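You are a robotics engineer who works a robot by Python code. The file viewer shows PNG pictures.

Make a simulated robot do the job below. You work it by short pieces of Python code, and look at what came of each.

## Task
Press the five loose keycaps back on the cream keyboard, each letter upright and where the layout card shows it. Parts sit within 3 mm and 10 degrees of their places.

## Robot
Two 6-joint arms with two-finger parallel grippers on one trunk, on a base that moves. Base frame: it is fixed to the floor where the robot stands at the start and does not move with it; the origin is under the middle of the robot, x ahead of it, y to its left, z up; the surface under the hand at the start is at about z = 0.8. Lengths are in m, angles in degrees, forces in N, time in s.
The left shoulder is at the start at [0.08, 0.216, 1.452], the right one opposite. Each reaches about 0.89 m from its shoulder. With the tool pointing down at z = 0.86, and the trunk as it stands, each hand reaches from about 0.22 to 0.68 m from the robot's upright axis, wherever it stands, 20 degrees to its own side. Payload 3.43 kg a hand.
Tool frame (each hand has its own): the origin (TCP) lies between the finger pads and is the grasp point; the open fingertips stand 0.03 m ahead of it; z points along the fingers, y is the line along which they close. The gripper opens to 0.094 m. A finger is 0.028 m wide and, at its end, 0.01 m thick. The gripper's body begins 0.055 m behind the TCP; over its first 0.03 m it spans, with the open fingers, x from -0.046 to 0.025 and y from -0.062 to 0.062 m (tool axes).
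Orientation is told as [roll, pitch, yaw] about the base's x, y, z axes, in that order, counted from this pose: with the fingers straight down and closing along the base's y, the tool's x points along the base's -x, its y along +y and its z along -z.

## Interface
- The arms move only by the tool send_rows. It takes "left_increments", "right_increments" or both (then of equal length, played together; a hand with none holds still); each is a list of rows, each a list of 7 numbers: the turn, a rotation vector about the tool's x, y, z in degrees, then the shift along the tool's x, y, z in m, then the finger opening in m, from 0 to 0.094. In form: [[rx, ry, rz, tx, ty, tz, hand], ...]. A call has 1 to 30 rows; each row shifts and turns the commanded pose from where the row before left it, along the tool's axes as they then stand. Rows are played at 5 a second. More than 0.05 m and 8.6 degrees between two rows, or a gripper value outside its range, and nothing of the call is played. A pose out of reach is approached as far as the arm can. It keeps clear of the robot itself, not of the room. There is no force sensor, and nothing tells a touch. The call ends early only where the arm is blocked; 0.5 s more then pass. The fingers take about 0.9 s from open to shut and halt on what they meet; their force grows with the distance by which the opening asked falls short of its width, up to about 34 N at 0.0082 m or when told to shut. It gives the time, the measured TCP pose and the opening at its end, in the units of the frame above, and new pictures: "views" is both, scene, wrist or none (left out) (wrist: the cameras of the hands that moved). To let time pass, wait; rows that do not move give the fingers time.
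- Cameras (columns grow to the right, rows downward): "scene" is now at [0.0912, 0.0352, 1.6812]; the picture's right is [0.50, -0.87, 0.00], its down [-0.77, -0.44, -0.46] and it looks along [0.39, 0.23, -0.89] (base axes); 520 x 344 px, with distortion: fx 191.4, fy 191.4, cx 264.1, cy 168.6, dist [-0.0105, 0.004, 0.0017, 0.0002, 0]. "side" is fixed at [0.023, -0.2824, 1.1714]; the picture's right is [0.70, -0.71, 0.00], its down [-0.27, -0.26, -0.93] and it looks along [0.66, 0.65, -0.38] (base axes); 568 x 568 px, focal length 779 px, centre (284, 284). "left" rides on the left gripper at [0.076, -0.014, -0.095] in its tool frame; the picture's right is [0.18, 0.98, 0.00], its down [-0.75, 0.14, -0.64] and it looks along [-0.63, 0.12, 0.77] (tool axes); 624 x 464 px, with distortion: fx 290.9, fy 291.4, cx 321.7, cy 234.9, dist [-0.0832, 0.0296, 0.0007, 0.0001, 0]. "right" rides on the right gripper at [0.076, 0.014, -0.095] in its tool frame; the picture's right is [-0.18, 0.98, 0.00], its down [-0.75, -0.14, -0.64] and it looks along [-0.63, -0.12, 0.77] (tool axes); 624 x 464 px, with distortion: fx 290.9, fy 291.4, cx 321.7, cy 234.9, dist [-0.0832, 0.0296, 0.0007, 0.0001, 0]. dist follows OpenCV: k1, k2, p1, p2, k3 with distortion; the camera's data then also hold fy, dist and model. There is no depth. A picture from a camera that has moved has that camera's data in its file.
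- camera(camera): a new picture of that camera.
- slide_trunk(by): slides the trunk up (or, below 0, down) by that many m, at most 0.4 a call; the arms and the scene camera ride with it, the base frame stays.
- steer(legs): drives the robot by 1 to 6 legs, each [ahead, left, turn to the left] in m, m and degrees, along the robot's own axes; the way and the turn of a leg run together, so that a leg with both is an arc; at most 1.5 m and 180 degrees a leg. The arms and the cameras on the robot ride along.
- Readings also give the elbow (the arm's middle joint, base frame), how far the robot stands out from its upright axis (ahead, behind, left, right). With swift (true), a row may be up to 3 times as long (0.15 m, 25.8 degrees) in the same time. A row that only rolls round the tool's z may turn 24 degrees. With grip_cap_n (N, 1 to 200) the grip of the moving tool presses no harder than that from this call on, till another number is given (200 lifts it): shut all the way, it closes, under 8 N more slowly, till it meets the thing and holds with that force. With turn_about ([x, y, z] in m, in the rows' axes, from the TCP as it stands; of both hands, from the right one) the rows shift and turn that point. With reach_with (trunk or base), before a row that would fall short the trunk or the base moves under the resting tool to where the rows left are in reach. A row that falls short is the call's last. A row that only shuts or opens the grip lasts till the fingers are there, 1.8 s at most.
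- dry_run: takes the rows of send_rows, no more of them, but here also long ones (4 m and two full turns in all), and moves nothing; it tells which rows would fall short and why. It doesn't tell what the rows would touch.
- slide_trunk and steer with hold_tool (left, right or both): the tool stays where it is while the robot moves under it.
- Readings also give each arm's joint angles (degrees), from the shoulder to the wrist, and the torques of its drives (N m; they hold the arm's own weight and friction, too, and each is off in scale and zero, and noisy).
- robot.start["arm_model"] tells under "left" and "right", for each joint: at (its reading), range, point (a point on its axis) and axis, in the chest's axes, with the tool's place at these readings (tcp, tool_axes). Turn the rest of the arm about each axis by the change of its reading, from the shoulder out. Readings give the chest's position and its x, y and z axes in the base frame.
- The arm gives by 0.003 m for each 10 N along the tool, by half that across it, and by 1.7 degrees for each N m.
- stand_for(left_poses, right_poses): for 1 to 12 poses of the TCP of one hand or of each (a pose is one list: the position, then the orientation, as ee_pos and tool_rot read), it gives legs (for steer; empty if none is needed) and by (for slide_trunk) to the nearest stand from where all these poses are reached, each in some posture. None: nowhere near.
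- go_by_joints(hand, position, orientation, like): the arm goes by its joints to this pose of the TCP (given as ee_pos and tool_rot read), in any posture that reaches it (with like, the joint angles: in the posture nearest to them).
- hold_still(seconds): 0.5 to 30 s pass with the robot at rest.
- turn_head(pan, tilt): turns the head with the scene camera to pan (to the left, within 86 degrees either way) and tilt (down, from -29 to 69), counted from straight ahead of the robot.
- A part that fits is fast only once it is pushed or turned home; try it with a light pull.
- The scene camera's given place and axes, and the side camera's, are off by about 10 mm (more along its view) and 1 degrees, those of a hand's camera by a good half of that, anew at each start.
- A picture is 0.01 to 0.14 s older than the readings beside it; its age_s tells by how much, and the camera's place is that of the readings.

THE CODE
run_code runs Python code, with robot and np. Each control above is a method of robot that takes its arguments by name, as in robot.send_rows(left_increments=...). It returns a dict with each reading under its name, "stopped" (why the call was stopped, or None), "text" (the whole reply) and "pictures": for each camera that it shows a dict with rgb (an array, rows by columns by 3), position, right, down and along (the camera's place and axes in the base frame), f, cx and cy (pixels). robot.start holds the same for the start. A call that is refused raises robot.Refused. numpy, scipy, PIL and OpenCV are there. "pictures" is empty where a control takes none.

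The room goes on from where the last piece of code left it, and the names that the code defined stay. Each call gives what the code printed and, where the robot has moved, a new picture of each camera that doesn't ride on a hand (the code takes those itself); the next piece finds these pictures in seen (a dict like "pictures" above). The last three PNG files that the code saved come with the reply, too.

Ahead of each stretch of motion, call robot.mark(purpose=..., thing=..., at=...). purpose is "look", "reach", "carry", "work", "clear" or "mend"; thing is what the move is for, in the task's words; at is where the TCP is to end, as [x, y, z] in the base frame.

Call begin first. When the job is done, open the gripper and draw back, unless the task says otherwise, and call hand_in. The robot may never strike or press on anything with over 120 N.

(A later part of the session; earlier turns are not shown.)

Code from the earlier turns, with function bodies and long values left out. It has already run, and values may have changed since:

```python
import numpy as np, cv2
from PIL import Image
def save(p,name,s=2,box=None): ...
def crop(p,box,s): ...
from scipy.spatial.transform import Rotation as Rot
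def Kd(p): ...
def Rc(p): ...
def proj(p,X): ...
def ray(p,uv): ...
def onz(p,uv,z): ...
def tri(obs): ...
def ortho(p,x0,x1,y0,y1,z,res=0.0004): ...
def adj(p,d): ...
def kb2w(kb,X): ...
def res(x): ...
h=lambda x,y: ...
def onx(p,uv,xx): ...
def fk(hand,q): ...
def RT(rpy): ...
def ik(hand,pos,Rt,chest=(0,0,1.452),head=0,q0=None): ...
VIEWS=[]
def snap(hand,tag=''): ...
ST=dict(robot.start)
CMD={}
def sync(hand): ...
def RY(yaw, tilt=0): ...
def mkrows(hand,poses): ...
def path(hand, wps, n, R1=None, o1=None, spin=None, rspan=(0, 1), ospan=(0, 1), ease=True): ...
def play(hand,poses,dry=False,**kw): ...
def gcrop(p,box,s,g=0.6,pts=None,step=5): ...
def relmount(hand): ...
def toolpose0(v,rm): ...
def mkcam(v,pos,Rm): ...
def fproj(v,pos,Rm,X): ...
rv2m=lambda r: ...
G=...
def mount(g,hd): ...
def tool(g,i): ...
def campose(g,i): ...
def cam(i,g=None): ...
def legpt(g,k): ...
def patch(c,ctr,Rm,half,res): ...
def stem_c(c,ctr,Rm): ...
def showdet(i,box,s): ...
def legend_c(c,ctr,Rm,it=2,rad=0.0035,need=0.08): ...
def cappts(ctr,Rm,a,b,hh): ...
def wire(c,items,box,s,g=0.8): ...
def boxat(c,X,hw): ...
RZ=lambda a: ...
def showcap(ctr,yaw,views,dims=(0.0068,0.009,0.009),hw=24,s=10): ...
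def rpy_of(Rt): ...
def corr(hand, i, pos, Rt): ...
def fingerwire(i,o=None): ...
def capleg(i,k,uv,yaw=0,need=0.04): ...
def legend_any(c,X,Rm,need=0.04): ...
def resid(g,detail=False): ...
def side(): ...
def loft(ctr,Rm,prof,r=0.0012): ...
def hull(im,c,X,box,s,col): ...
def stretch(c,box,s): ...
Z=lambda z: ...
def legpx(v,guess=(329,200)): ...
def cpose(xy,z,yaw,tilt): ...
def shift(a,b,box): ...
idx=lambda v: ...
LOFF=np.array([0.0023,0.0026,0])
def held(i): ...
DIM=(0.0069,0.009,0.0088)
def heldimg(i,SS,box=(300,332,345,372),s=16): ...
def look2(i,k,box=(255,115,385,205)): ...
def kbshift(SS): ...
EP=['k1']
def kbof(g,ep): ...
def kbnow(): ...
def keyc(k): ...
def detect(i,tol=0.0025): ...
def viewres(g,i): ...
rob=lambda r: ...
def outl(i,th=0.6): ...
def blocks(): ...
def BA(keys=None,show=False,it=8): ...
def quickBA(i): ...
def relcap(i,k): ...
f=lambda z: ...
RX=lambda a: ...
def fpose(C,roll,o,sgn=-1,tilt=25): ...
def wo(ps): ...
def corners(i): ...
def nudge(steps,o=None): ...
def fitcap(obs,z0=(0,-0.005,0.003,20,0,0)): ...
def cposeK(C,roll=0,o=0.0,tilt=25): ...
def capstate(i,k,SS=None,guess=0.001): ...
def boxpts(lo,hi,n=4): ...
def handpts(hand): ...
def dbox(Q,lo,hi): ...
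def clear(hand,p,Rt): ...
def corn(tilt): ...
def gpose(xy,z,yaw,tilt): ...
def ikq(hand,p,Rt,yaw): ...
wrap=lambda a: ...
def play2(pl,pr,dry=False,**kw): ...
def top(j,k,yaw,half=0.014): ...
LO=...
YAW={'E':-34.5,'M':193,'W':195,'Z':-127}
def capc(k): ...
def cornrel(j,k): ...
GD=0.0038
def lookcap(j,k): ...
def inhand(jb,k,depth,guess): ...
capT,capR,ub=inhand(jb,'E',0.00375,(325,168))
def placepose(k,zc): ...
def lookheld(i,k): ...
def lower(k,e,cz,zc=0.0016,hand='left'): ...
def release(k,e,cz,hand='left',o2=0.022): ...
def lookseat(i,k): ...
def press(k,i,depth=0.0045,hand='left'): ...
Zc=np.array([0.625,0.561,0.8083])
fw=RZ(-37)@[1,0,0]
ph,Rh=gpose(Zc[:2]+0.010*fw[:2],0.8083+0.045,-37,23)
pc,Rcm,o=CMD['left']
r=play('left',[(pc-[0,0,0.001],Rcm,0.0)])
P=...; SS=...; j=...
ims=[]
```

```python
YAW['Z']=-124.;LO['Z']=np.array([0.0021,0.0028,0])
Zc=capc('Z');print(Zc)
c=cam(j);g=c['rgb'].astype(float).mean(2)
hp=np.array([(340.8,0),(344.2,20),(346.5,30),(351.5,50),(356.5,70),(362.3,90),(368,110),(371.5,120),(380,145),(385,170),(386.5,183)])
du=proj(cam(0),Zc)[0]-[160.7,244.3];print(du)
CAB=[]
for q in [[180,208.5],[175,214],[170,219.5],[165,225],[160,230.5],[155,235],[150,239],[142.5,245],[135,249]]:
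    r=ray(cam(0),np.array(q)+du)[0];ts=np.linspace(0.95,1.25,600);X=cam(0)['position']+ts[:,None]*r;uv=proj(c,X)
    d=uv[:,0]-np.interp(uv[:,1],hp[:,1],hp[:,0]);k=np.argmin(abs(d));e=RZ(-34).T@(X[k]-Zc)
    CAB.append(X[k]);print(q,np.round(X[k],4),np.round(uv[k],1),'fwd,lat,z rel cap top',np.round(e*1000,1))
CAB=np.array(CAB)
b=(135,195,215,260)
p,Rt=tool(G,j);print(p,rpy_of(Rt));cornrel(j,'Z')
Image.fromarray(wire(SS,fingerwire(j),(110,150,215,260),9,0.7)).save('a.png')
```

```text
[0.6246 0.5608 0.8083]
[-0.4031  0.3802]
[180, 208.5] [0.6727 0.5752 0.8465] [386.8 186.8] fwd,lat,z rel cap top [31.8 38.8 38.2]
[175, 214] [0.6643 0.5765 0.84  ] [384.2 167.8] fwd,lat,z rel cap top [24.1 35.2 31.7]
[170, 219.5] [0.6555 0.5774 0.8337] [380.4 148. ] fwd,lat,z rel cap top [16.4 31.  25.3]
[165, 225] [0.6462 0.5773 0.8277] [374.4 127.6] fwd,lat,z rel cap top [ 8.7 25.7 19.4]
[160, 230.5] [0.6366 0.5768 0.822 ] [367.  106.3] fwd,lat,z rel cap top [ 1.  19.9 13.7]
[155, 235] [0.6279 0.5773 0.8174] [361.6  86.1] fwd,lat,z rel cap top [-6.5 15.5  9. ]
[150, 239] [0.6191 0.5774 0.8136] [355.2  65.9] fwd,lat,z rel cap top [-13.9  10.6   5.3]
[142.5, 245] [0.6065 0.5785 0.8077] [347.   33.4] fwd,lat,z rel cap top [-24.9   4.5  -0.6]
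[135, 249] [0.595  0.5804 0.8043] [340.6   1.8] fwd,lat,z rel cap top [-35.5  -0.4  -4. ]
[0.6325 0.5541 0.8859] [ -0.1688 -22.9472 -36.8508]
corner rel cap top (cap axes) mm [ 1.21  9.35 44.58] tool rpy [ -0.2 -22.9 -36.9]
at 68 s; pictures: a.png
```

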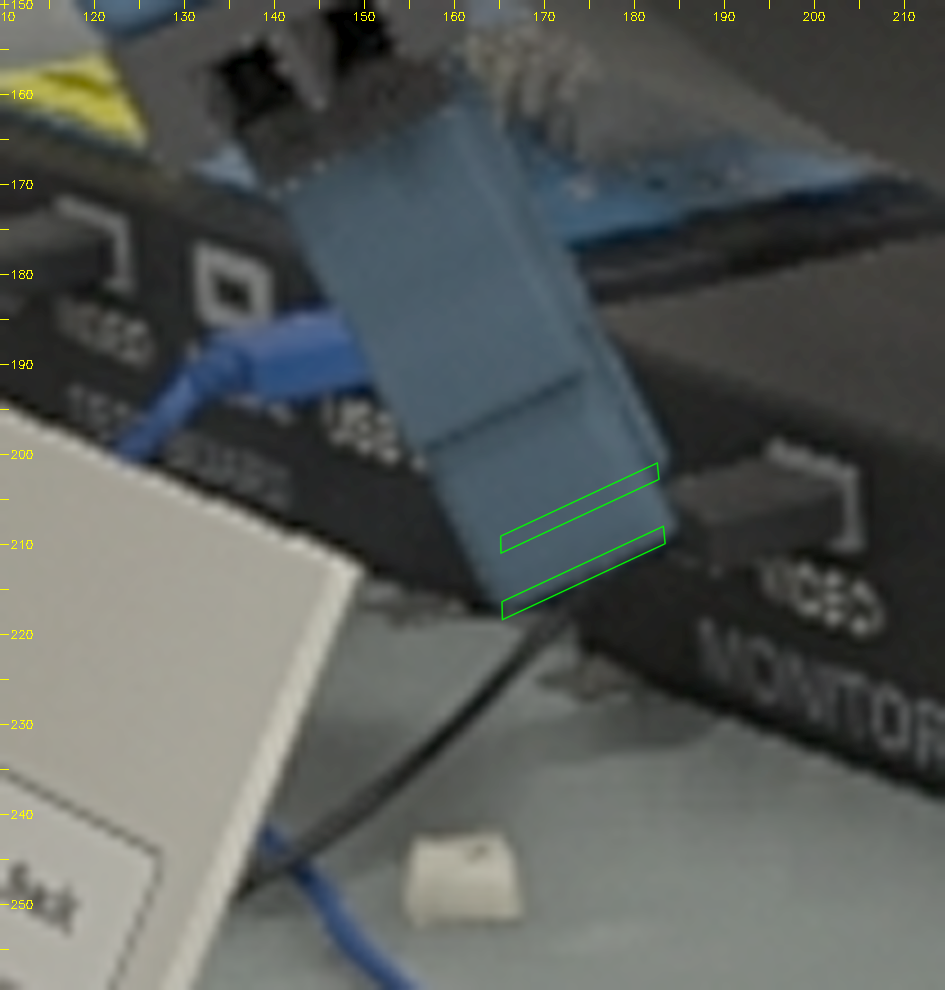

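```python
Rz=RZ(-34)
pt,Rt=gpose((Zc+Rz@[0.006,-0.0013,0])[:2],Zc[2]-GD,-34,23)
pc,Rcm=corr('left',j,pt,Rt);print(pc,clear('left',pt,Rt))
robot.mark(purpose='reach',thing='Z keycap',at=pc.tolist())
P=path('left',[pc+Rz@[0.003,-0.0005,0.025],pc],7,Rcm,0.022,rspan=(0,0.5),ospan=(0,0.01))
# keep the opening until the last approach is set in one step (a change under 3 mm goes by way of a wider one)
P=[(p,R_,0.021) for p,R_,o in P]
play('left',P)
v=snap('left','atZ');j2=len(VIEWS)-1;VIEWS[j2]['ep']=EP[-1]
cornrel(j2,'Z')
it=[(cappts(capc('Z'),RZ(YAW['Z']),*DIM),(255,0,0))]+fingerwire(j2)
im=wire(cam(j2),it,(260,90,410,210),8,0.6)
for q in proj(cam(j2),CAB):cv2.circle(im,(int((q[0]-260+.5)*8),int((q[1]-90+.5)*8)),4,(255,0,255),-1)
Image.fromarray(im).save('a.png')
SS=side();Image.fromarray(wire(SS,it,(130,200,200,265),14,0.6)).save('b.png')
```

```text
[0.6308 0.5562 0.8379] ('plug2', 1)
left t 69.5 stopped None pos [0.6307, 0.557, 0.8377] rot [0.1, -23.3, -34.1] open 0.0209 | cmd [0.6308 0.5562 0.8379] 
   q [63.6, 16.9, 0.0, 64.8, 22.8, -74.8, -75.6] tq [0.96, 13.19, 0.04, 7.19, 0.24, -0.04, 0.03]
corner rel cap top (cap axes) mm [-0.39  6.76 -4.22] tool rpy [  0.1 -23.4 -34.1]
at 70 s; pictures: scene, side, a.png, b.png
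```

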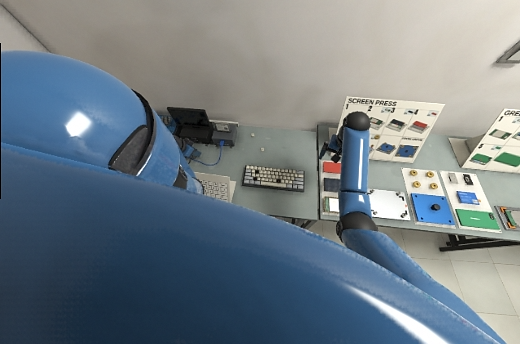

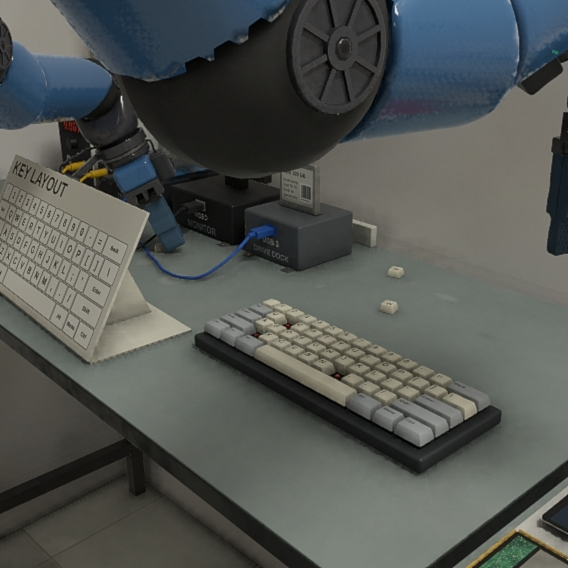

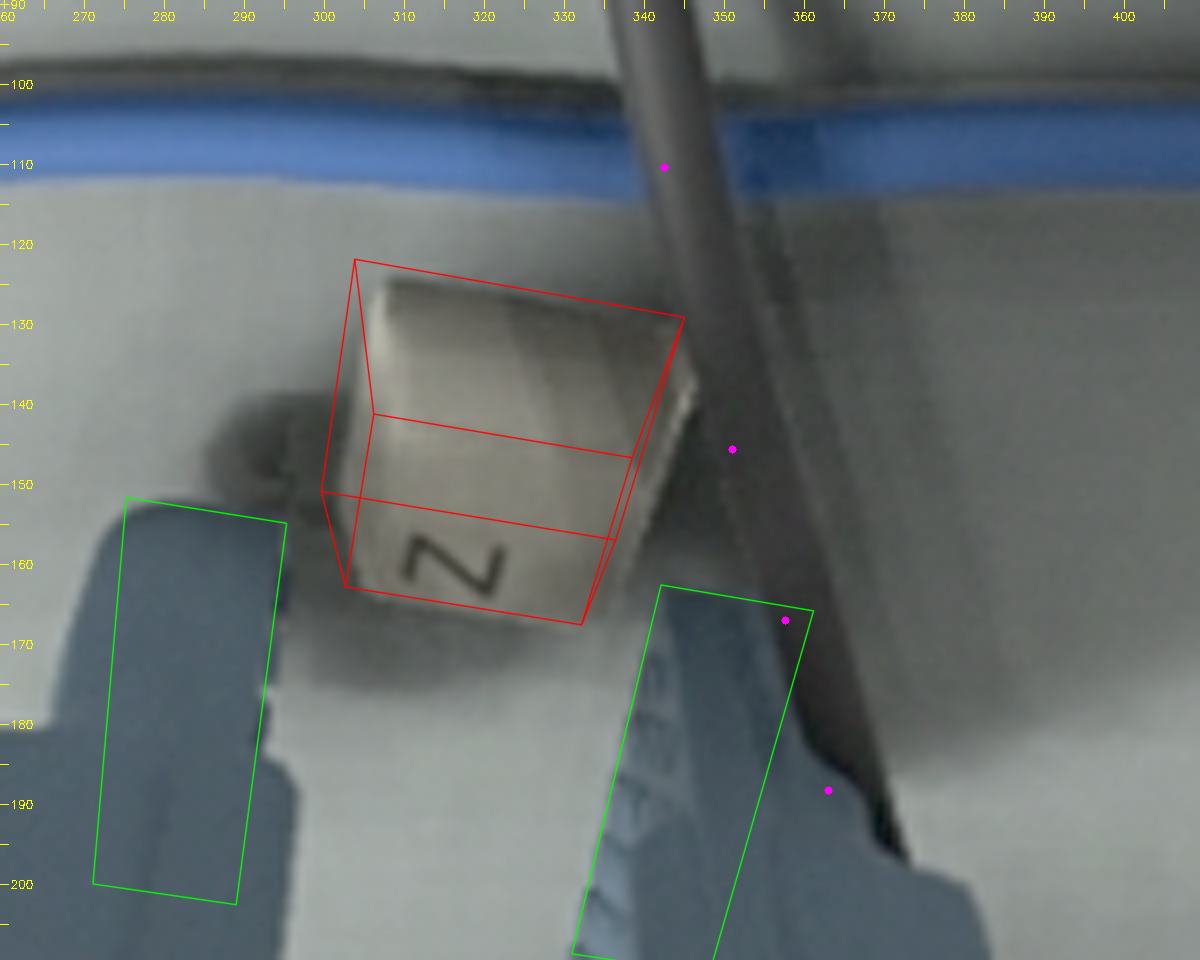

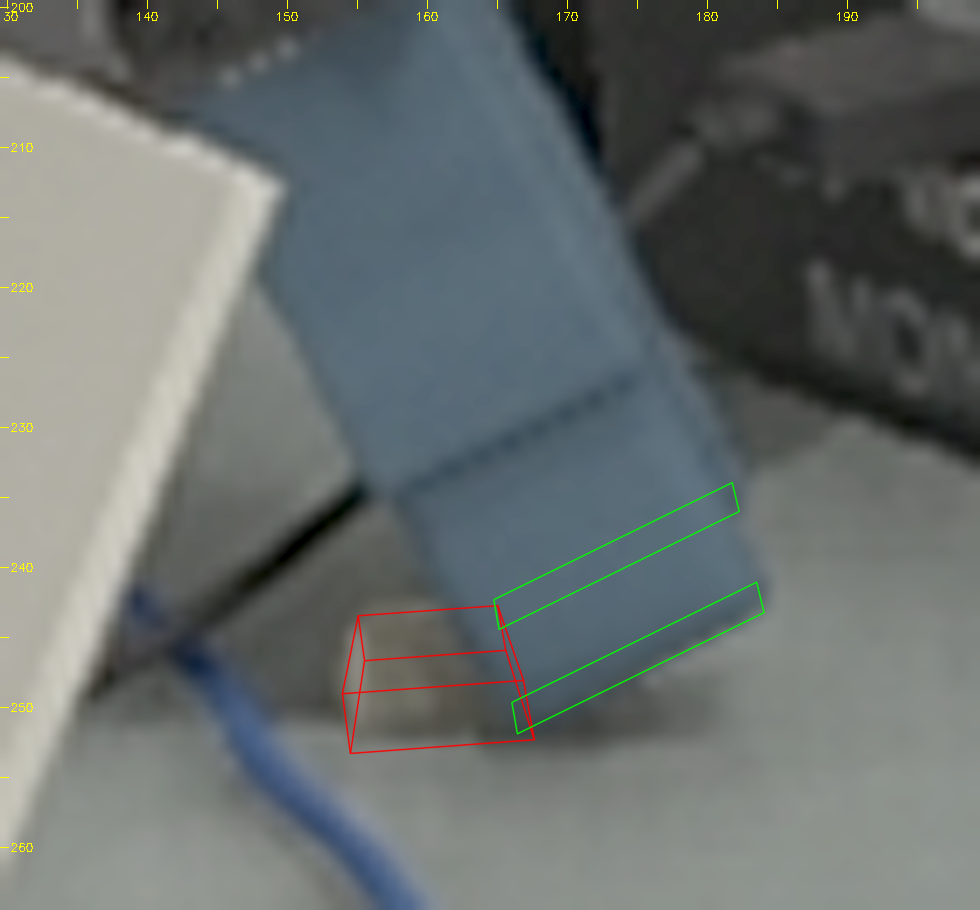

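```python
def relook(j,k):
    c=cam(j);X=np.r_[G['c'+k],G['zcap'][0]];r=legend_any(c,X,np.eye(3));G['c'+k]=r[1][:2].copy();print('legend px',r[0],'moved mm',np.round((r[1]-X)*1000,2));return cornrel(j,k)
e=relook(j2,'Z');Zc=capc('Z')
pt,Rt=gpose((Zc+Rz@[0.001,-0.0008,0])[:2],Zc[2]-GD-0.0002,-34,23)
pc,_=corr('left',j2,pt,Rt);p0,Rcm,o=CMD['left'];print((pc-p0)@Rz*1000)
robot.mark(purpose='reach',thing='Z keycap',at=pc.tolist())
play('left',[(p0+(pc-p0)*f,Rcm,o) for f in (0.4,0.8,1)])
v=snap('left','atZ2');j3=len(VIEWS)-1;VIEWS[j3]['ep']=EP[-1]
cornrel(j3,'Z');e=relook(j3,'Z')
it=[(cappts(capc('Z'),RZ(YAW['Z']),*DIM),(255,0,0))]+fingerwire(j3)
im=wire(cam(j3),it,(260,90,410,210),8,0.6)
for q in proj(cam(j3),CAB):cv2.circle(im,(int((q[0]-260+.5)*8),int((q[1]-90+.5)*8)),4,(255,0,255),-1)
Image.fromarray(im).save('a.png')
SS=side();Image.fromarray(wire(SS,it,(130,200,200,265),14,0.6)).save('b.png')
```

```text
legend px [315.9463 160.2558] moved mm [1.31 0.23 0.  ]
corner rel cap top (cap axes) mm [ 0.54  5.8  -4.22] tool rpy [  0.1 -23.4 -34.1]
[-4.6    -0.2075  0.219 ]
left t 70.3 stopped None pos [0.6267, 0.5592, 0.8378] rot [0.1, -23.3, -34.1] open 0.0209 | cmd [0.6269 0.5586 0.8381] 
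   q [64.0, 16.6, 0.0, 65.4, 22.8, -75.3, -76.0] tq [0.85, 12.76, 0.02, 6.91, 0.26, 0.03, 0.02]
corner rel cap top (cap axes) mm [ 1.56  1.45 -3.53] tool rpy [  0.1 -23.3 -34.1]
legend px [315.9285 165.5481] moved mm [-0.22 -0.38  0.  ]
corner rel cap top (cap axes) mm [ 1.13  1.43 -3.53] tool rpy [  0.1 -23.3 -34.1]
at 70 s; pictures: scene, side, a.png, b.png
```

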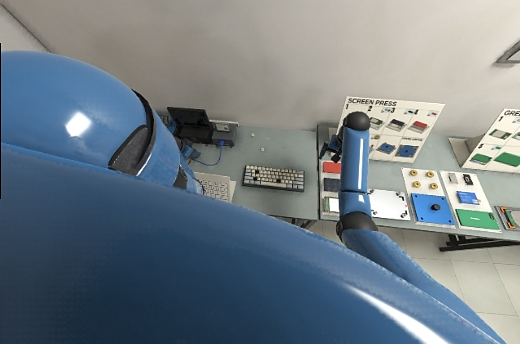

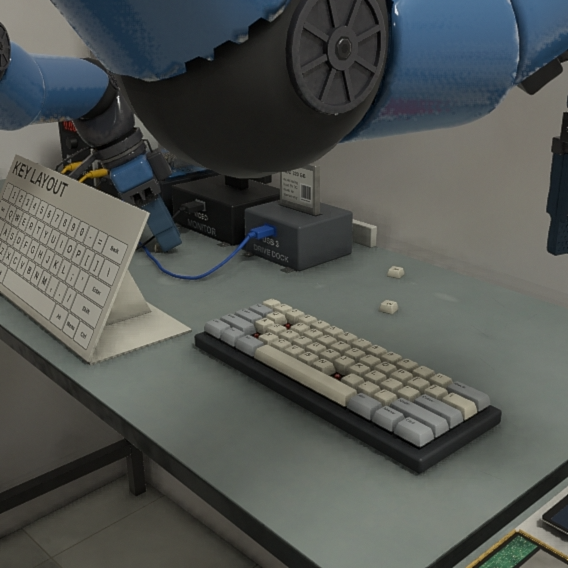

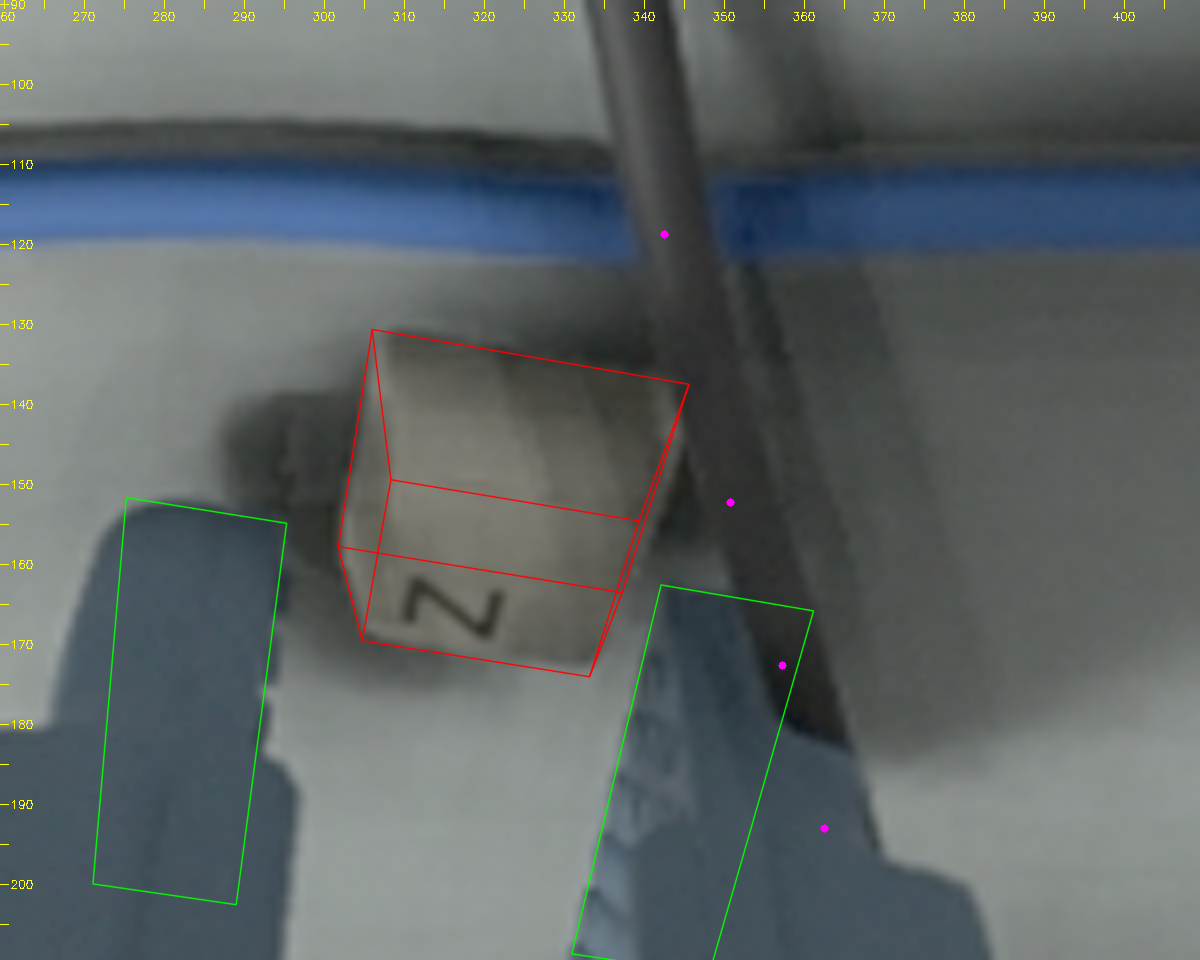

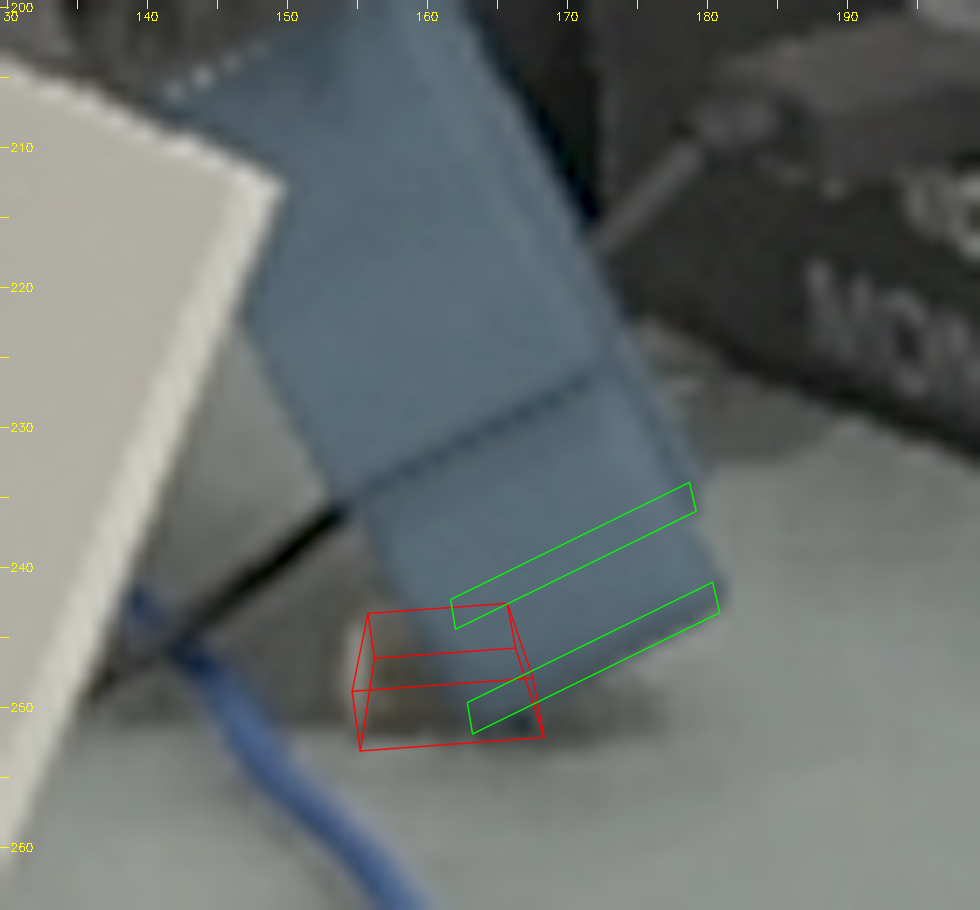

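```python
p0,Rcm,o=CMD['left'];pg=p0+Rz@[-0.0008,0.0006,-0.0001]
robot.mark(purpose='reach',thing='Z keycap',at=pg.tolist())
play('left',[(pg,Rcm,0.0142),(pg+[0,0,-0.00005],Rcm,0.0142),(pg+[0,0,-0.0001],Rcm,0.0142)])
v=snap('left','gripZ');jg=len(VIEWS)-1;VIEWS[jg]['ep']=EP[-1]
e=relook(jg,'Z');print(v['open'])
p0=CMD['left'][0];pl=p0+Rz@[0.002,-0.001,0.008]
robot.mark(purpose='carry',thing='Z keycap',at=pl.tolist())
play('left',[(p0+(pl-p0)*f,Rcm,0.0142) for f in (0.25,0.7,1)])
v=snap('left','liftZ');jl=len(VIEWS)-1;VIEWS[jl]['ep']=EP[-1]
Image.fromarray(np.hstack([gcrop(cam(q),(270,110,380,200),7,0.6) for q in (jg,jl)])).save('a.png')
SS=side();Image.fromarray(gcrop(SS,(130,200,200,265),14,0.6)).save('b.png')
```

```text
left t 71.0 stopped None pos [0.6268, 0.5593, 0.8379] rot [0.1, -23.3, -34.1] open 0.0156 | cmd [0.6266 0.5596 0.8379] 
   q [64.1, 16.7, 0.0, 65.4, 22.8, -75.4, -76.0] tq [0.8, 12.81, 0.07, 6.81, 0.23, -0.01, 0.07]
legend px [313.2579 164.4779] moved mm [-0.43 -0.39  0.  ]
corner rel cap top (cap axes) mm [-0.13  1.04 -2.82] tool rpy [  0.1 -23.3 -34.1]
0.0156
left t 71.9 stopped None pos [0.6276, 0.5575, 0.8458] rot [0.1, -23.3, -34.1] open 0.0156 | cmd [0.6277 0.5576 0.8459] 
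   q [64.0, 16.2, 0.0, 67.4, 22.6, -76.7, -75.2] tq [1.03, 13.33, 0.04, 6.59, 0.26, -0.12, 0.0]
at 72 s; pictures: scene, side, a.png, b.png
```

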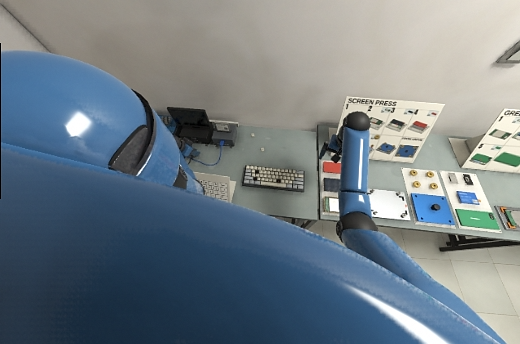

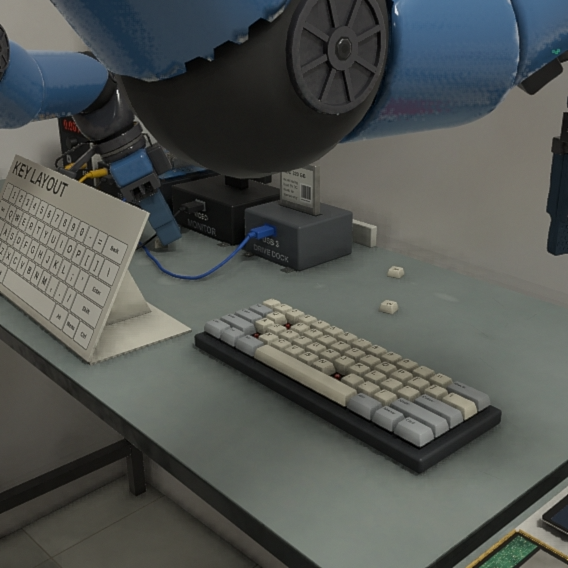

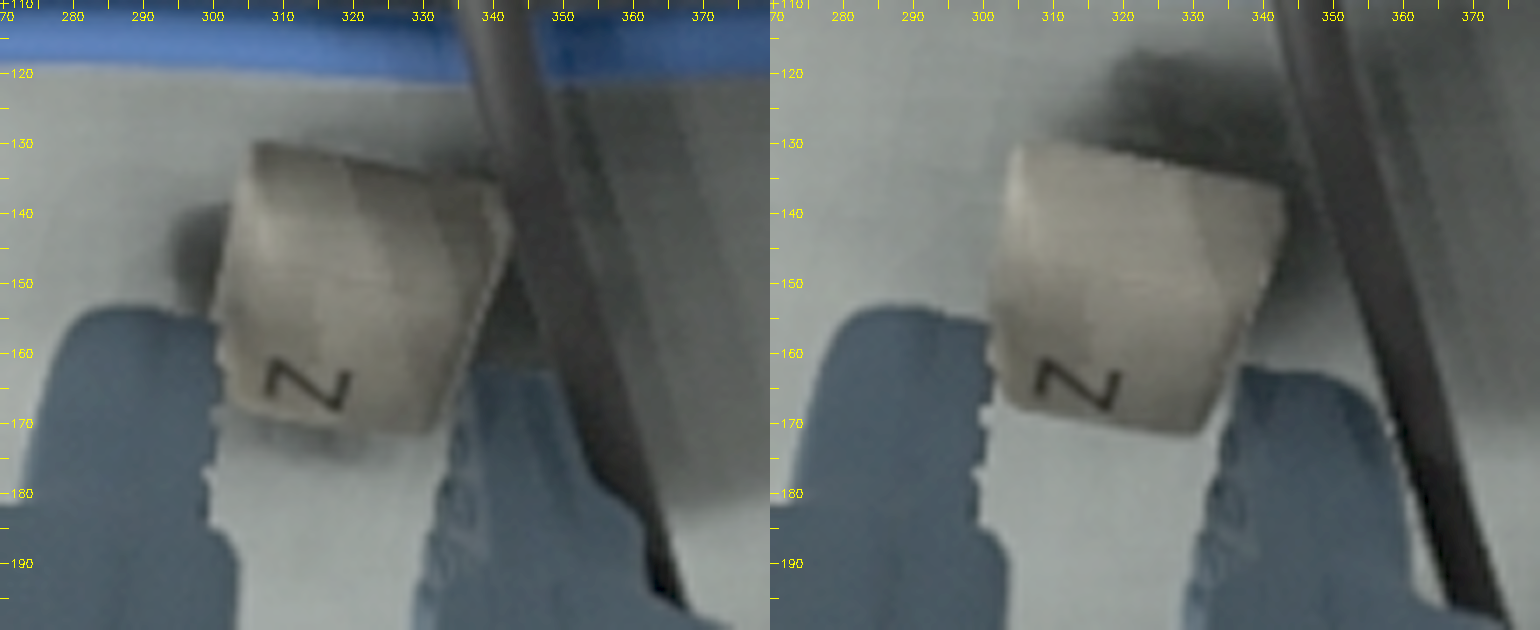

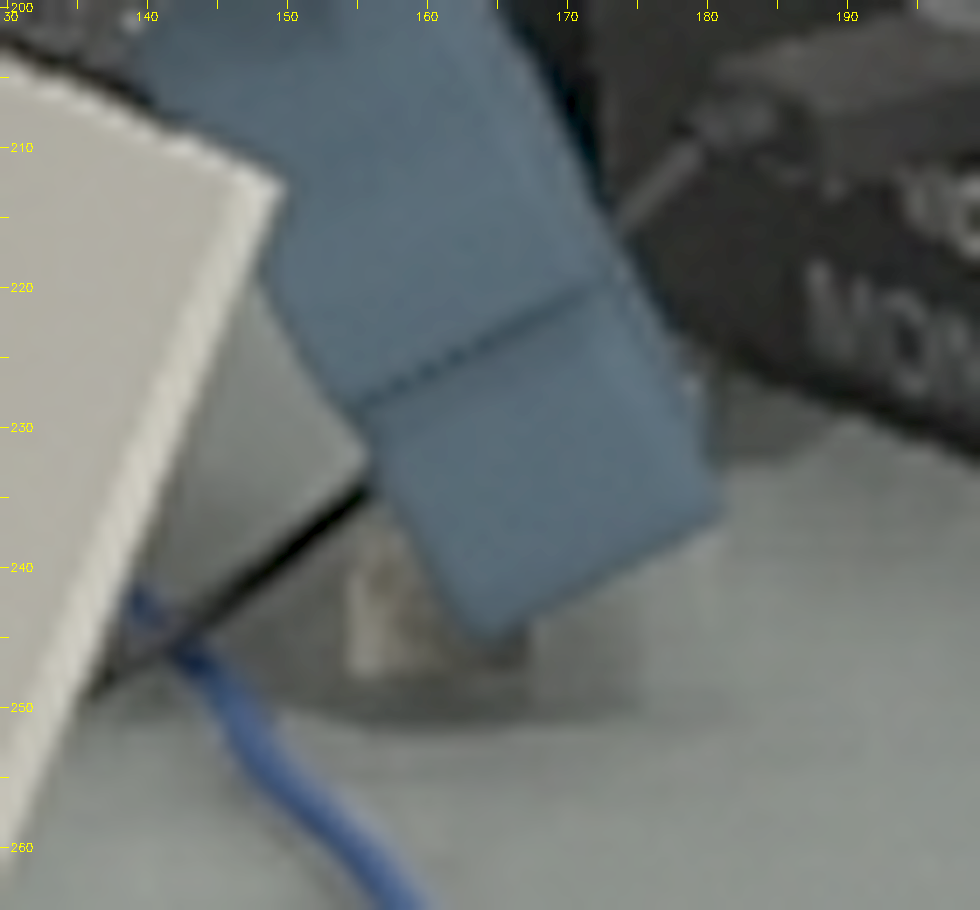

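```python
capT_E=capT.copy();print('E capT',capT_E*1000)
YAW['Z']=rpy_of(tool(G,jg)[1])[2]-90
capT,capR,uZ=inhand(jg,'Z',0.0036,(313.3,164.5))
pp,Rp=placepose('Z',0.010);print(pp,rpy_of(Rp),clear('left',pp,Rp))
p0=CMD['left'][0]
P=path('left',[p0+[0.012,-0.012,0.13],(0.64,0.33,0.97),pp+[0.01,0,0.09],pp],22,Rp,0.0142,spin=120.5,rspan=(0.08,0.95))
pv=CMD['left']
for p,Rt,o in P:
    print(np.round(p,3),clear('left',p,Rt),np.round(rpy_of(Rt),1),round(np.degrees(Rot.from_matrix(pv[1].T@Rt).magnitude()),1));pv=(p,Rt)
play('left',P,dry=True)
print(ST['right_elbow'] if 'right_elbow' in ST else ST.keys())
```

```text
E capT [12.5101 -0.0506 26.4314]
legend px [313.2566 164.4768] cap in tool [14.0631 -0.1926 25.9241] corner rel cap [-0.1986  1.9448 -3.6   ]
[0.4986 0.2372 0.8718] [ -0.0403 -23.2816  86.2577] ('card', 66)
[0.628 0.557 0.848] ('plug2', 1) [  0.2 -23.1 -34.1] 0.0
[0.629 0.556 0.856] ('plug2', 1) [  0.2 -23.1 -34.1] 0.1
[0.63  0.553 0.868] ('plug2', 6) [  0.2 -23.1 -32.8] 1.3
[0.631 0.546 0.883] ('plug2', 20) [  0.2 -23.1 -29.8] 3.0
[0.632 0.533 0.901] ('card', 28) [  0.2 -23.1 -24.9] 4.8
[0.631 0.513 0.918] ('card', 35) [  0.1 -23.1 -18.4] 6.6
[0.629 0.49  0.932] ('card', 43) [  0.1 -23.1 -10.3] 8.1
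[0.626 0.465 0.941] ('card', 49) [  0.1 -23.1  -1.9] 8.4
[0.62  0.439 0.948] ('card', 53) [  0.1 -23.1   6.5] 8.4
[0.613 0.413 0.953] ('card', 57) [  0.1 -23.1  14.9] 8.4
[0.605 0.388 0.955] ('card', 59) [  0.1 -23.2  23.3] 8.4
[0.595 0.363 0.955] ('card', 64) [  0.1 -23.2  31.7] 8.4
[0.583 0.338 0.954] ('card', 80) [  0.  -23.2  40.1] 8.4
[0.57  0.315 0.95 ] ('card', 69) [  0.  -23.2  48.4] 8.4
[0.555 0.293 0.944] ('card', 67) [  0.  -23.2  56.8] 8.4
[0.54  0.272 0.935] ('card', 71) [ -0.  -23.2  65.2] 8.4
[0.524 0.256 0.922] ('card', 66) [ -0.  -23.3  72.9] 7.7
[0.512 0.245 0.908] ('card', 62) [ -0.  -23.3  78.9] 6.0
[0.504 0.24  0.893] ('card', 64) [ -0.  -23.3  83.1] 4.2
[0.5   0.238 0.881] ('card', 66) [ -0.  -23.3  85.5] 2.5
[0.499 0.237 0.874] ('card', 66) [ -0.  -23.3  86.3] 0.7
[0.499 0.237 0.872] ('card', 66) [ -0.  -23.3  86.3] 0.0
every row is in reach
[0.2173, -0.0707, 1.1441]
at 72 s; pictures: scene, side
```

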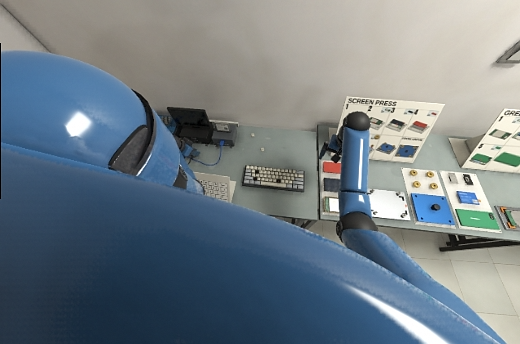

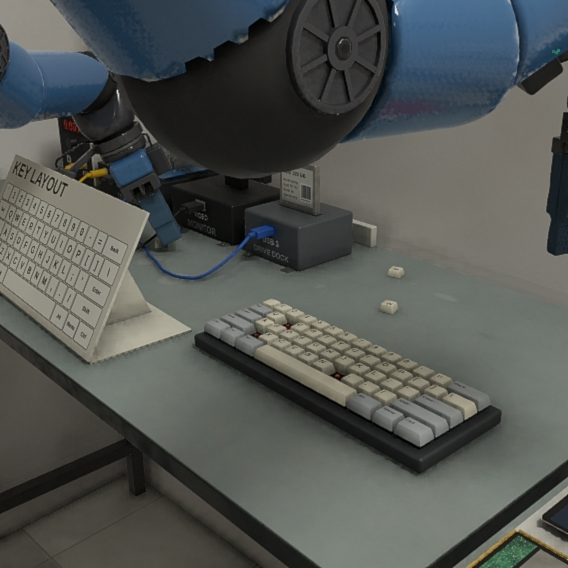

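```python
robot.mark(purpose='carry',thing='Z keycap',at=pp.tolist())
play('left',P)
v=snap('left','hoverZ');i=len(VIEWS)-1;print(detect(i));quickBA(i);print(detect(i));quickBA(i)
e,cz=relcap(i,'Z')
c=cam(i);p,Rt=tool(G,i);X=p+Rt@(capT+capR@LO['Z']);r=legend_any(c,X,Rt@capR);print('legend now',r[0],'was',uZ)
lookheld(i,'Z')
save(v,'c.png',2)
```

```text
left t 76.8 stopped None pos [0.4999, 0.2369, 0.872] rot [0.0, -23.2, 86.3] open 0.0156 | cmd [0.4986 0.2372 0.8718] 
   q [-4.3, -2.5, 0.0, 95.6, -21.1, -103.4, 114.3] tq [0.66, 7.1, -0.04, 6.54, -0.49, -0.46, 0.01]
('1234QRSDFXCV', 'WZ')
('1234QRSDFXCV', 'WZ')
cap rel socket mm [ 1.56 -0.19 13.05] corner z 9.45 cap rpy [-0.09  0.08 -0.02]
legend now [313.0894 164.4081] was [313.2566 164.4768]
at 77 s; pictures: scene, side, a.png, b.png, c.png
```

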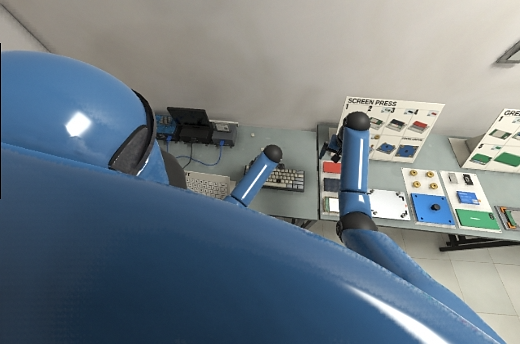

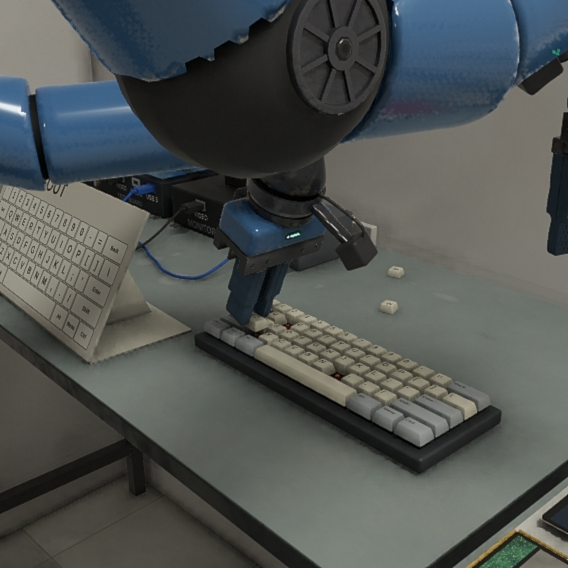

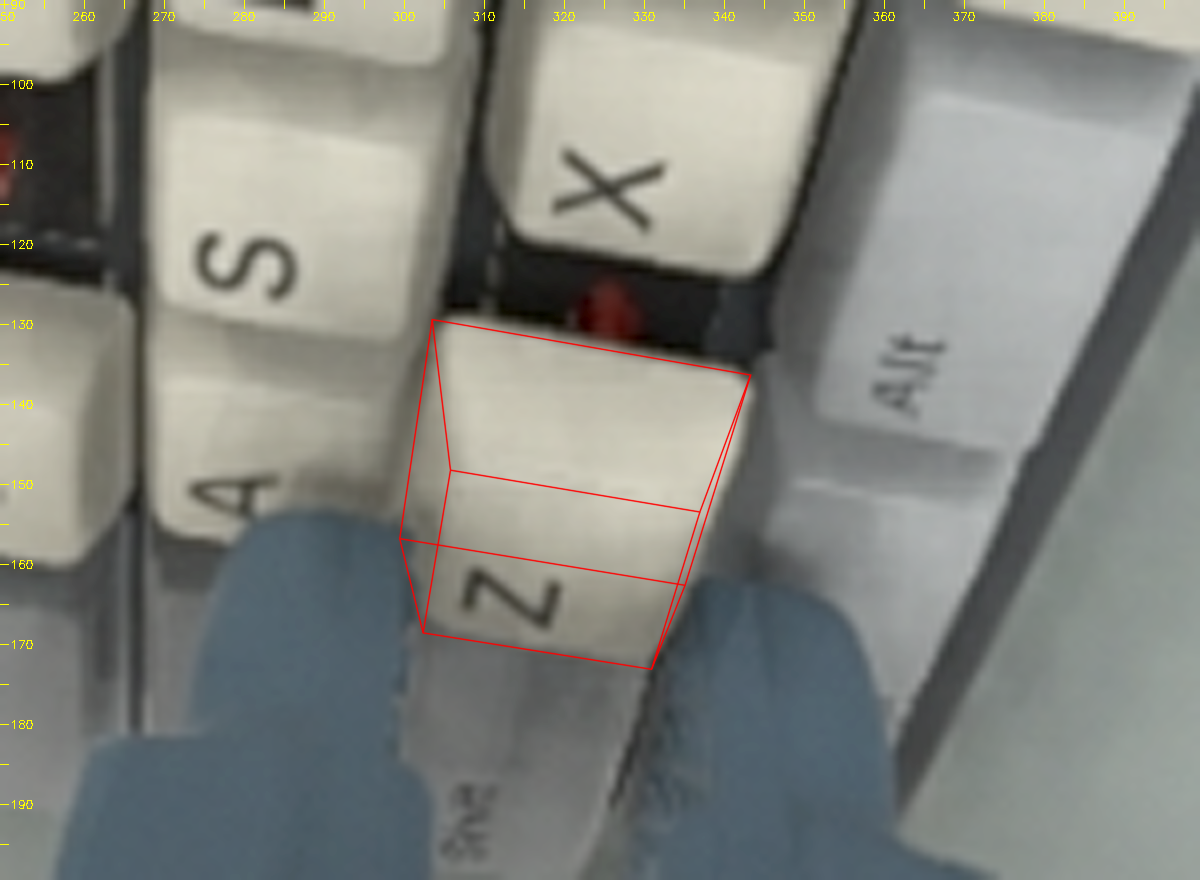

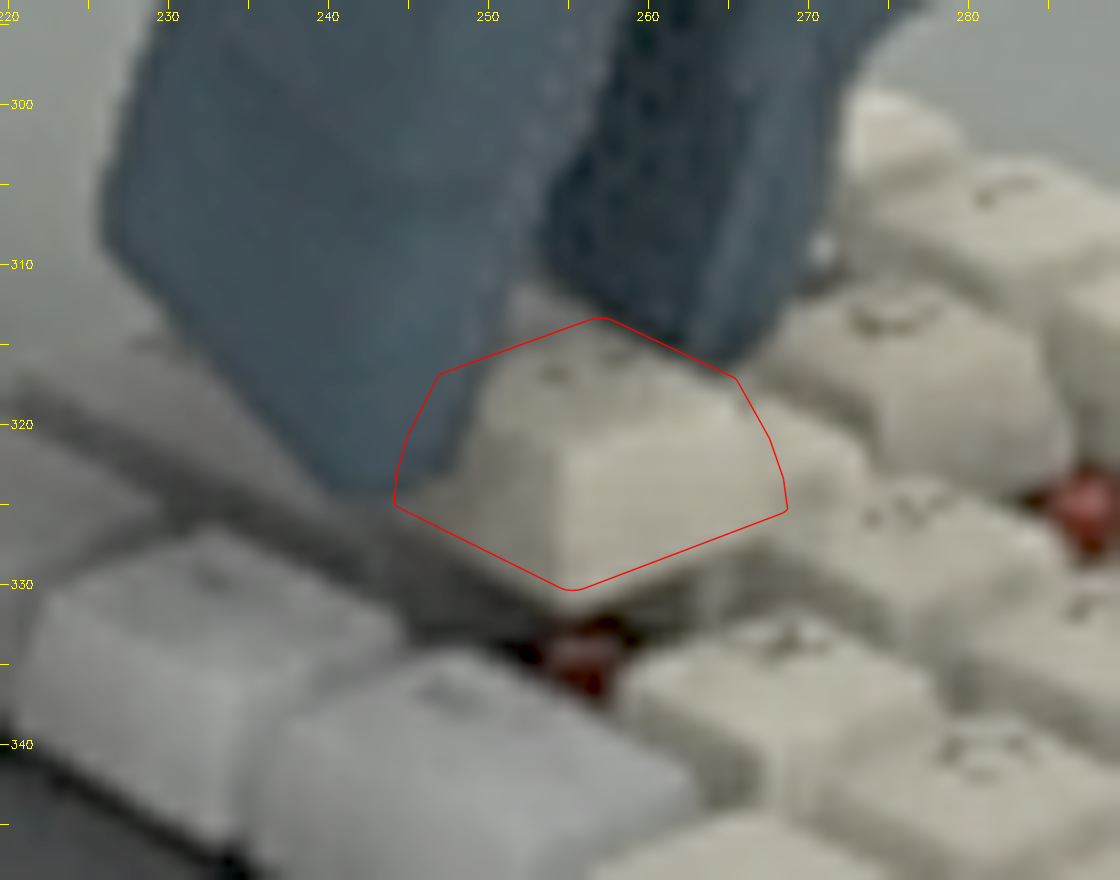

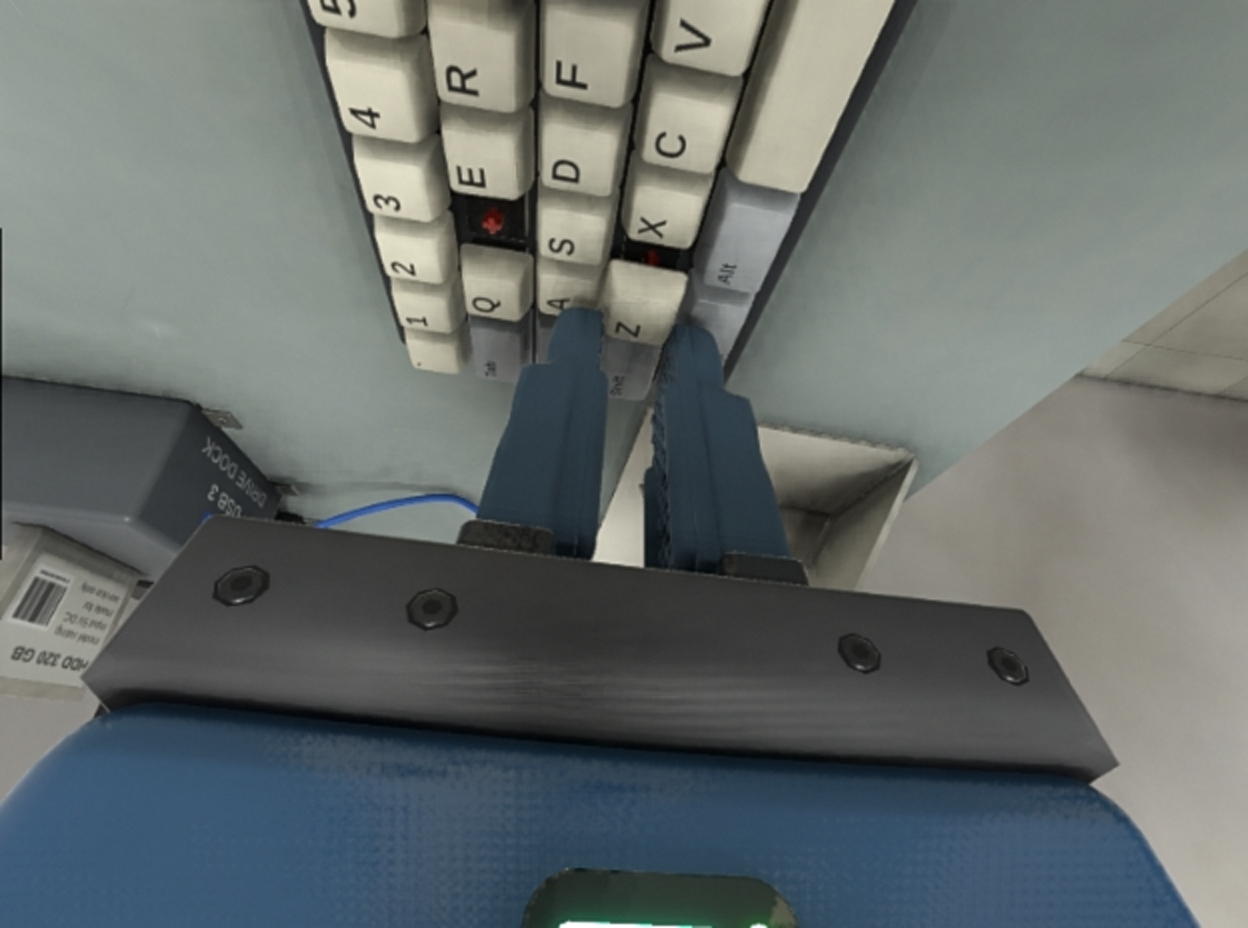

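```python
SS=side();kb=kbnow();Rk=rv2m(kb[3:])
ds=[]
for k in 'XSCDQFV':
    X=kb2w(kb,legpt(G,k))[0];r=legend_any(SS,X,Rk)
    if r is not None: d=r[0]-proj(SS,X)[0];ds.append(d);print(k,np.round(d,2))
bias=np.median(ds,0);print('bias',bias)
X=p+Rt@(capT+capR@LO['Z']);print('pred',proj(SS,X)[0])
r=legend_any(SS,X-[0,0,0.0005],Rk,need=0.02);print(r)
for q in ([256.3,316.2],)+((r[0],) if r is not None else ()):
    T,res=tri([(cam(i),np.array([313.09,164.41])),(SS,np.array(q)-bias)]);print((T-X)*1000,res)
u=proj(cam(0),keyc('Z'))[0].astype(int);b=(u[0]-20,u[1]-22,u[0]+20,u[1]+10)
ims=[]
rd=(X-cam(i)['position']);rd/=np.linalg.norm(rd)
for d in (0,0.0012):
    ims.append(hull(gcrop(SS,b,20,0.6),SS,loft(p+Rt@capT+rd*d,Rt@capR,[(0,0.0069),(-0.004,0.0083),(-0.0066,0.00885),(-0.0086,0.009)],0.001),b,20,(255,0,0)))
Image.fromarray(np.hstack(ims)).save('a.png')
```

```text
X [ 1.06 -0.31]
S [0.65 0.01]
C [-1.04 -0.02]
D [ 0.45 -0.08]
Q [-0.28  0.49]
F [1.04 0.14]
V [-0.4   0.42]
bias [0.4518 0.0144]
pred [256.0155 315.7612]
(array([254.1901, 316.8913]), array([0.5   , 0.2371, 0.8414]))
[ 0.2283  0.5806 -0.6471] [array([-0. , -0.2]), array([-0.1, -0.1])]
[ 0.149   3.329  -2.5561] [array([0. , 0.6]), array([0.2, 0.2])]
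at 77 s; pictures: a.png
```

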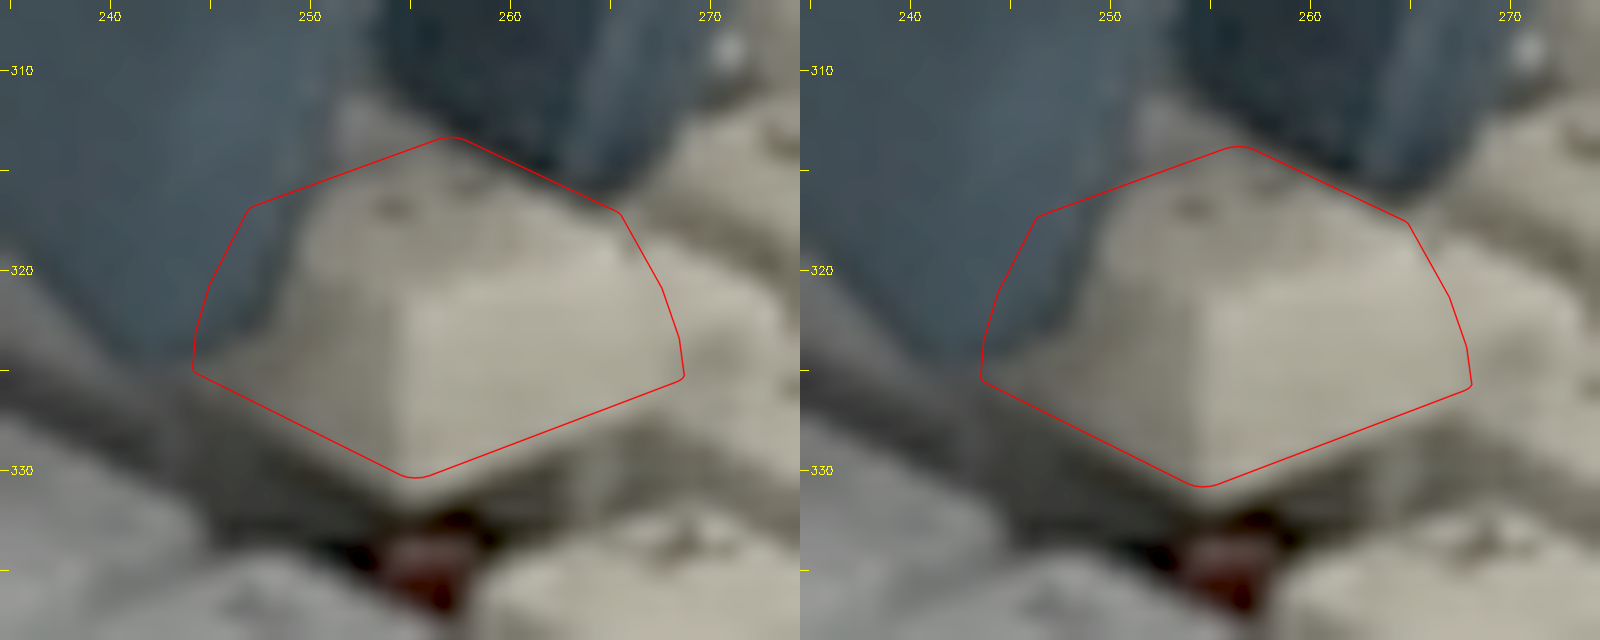

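```python
capT=capT+Rt.T@rd*0.0009
e,cz=relcap(i,'Z')
robot.mark(purpose='carry',thing='Z keycap',at=(CMD['left'][0]-np.r_[e[:2],cz-0.002]).tolist())
i,e,cz=lower('Z',e,cz,zc=0.002)
c=cam(i);p,Rt=tool(G,i);X=p+Rt@(capT+capR@LO['Z']);r=legend_any(c,X,Rt@capR);print('legend now',r[0],'was',uZ)
lookheld(i,'Z')
```

```text
cap rel socket mm [ 1.55  0.49 12.47] corner z 9.45 cap rpy [-0.09  0.08 -0.02]
left t 78.0 stopped None pos [0.4964, 0.2373, 0.8642] rot [0.1, -23.2, 86.2] open 0.0156 | cmd [0.4971 0.2367 0.8643] 
   q [-4.6, -2.6, 0.0, 94.5, -20.9, -102.3, 114.9] tq [0.89, 7.2, 0.01, 6.44, -0.53, -0.25, 0.08]
cap rel socket mm [1.22 0.44 5.67] corner z 2.66 cap rpy [-0.1   0.15 -0.04]
legend now [313.117  164.4196] was [313.2566 164.4768]
at 78 s; pictures: scene, side, a.png, b.png
```

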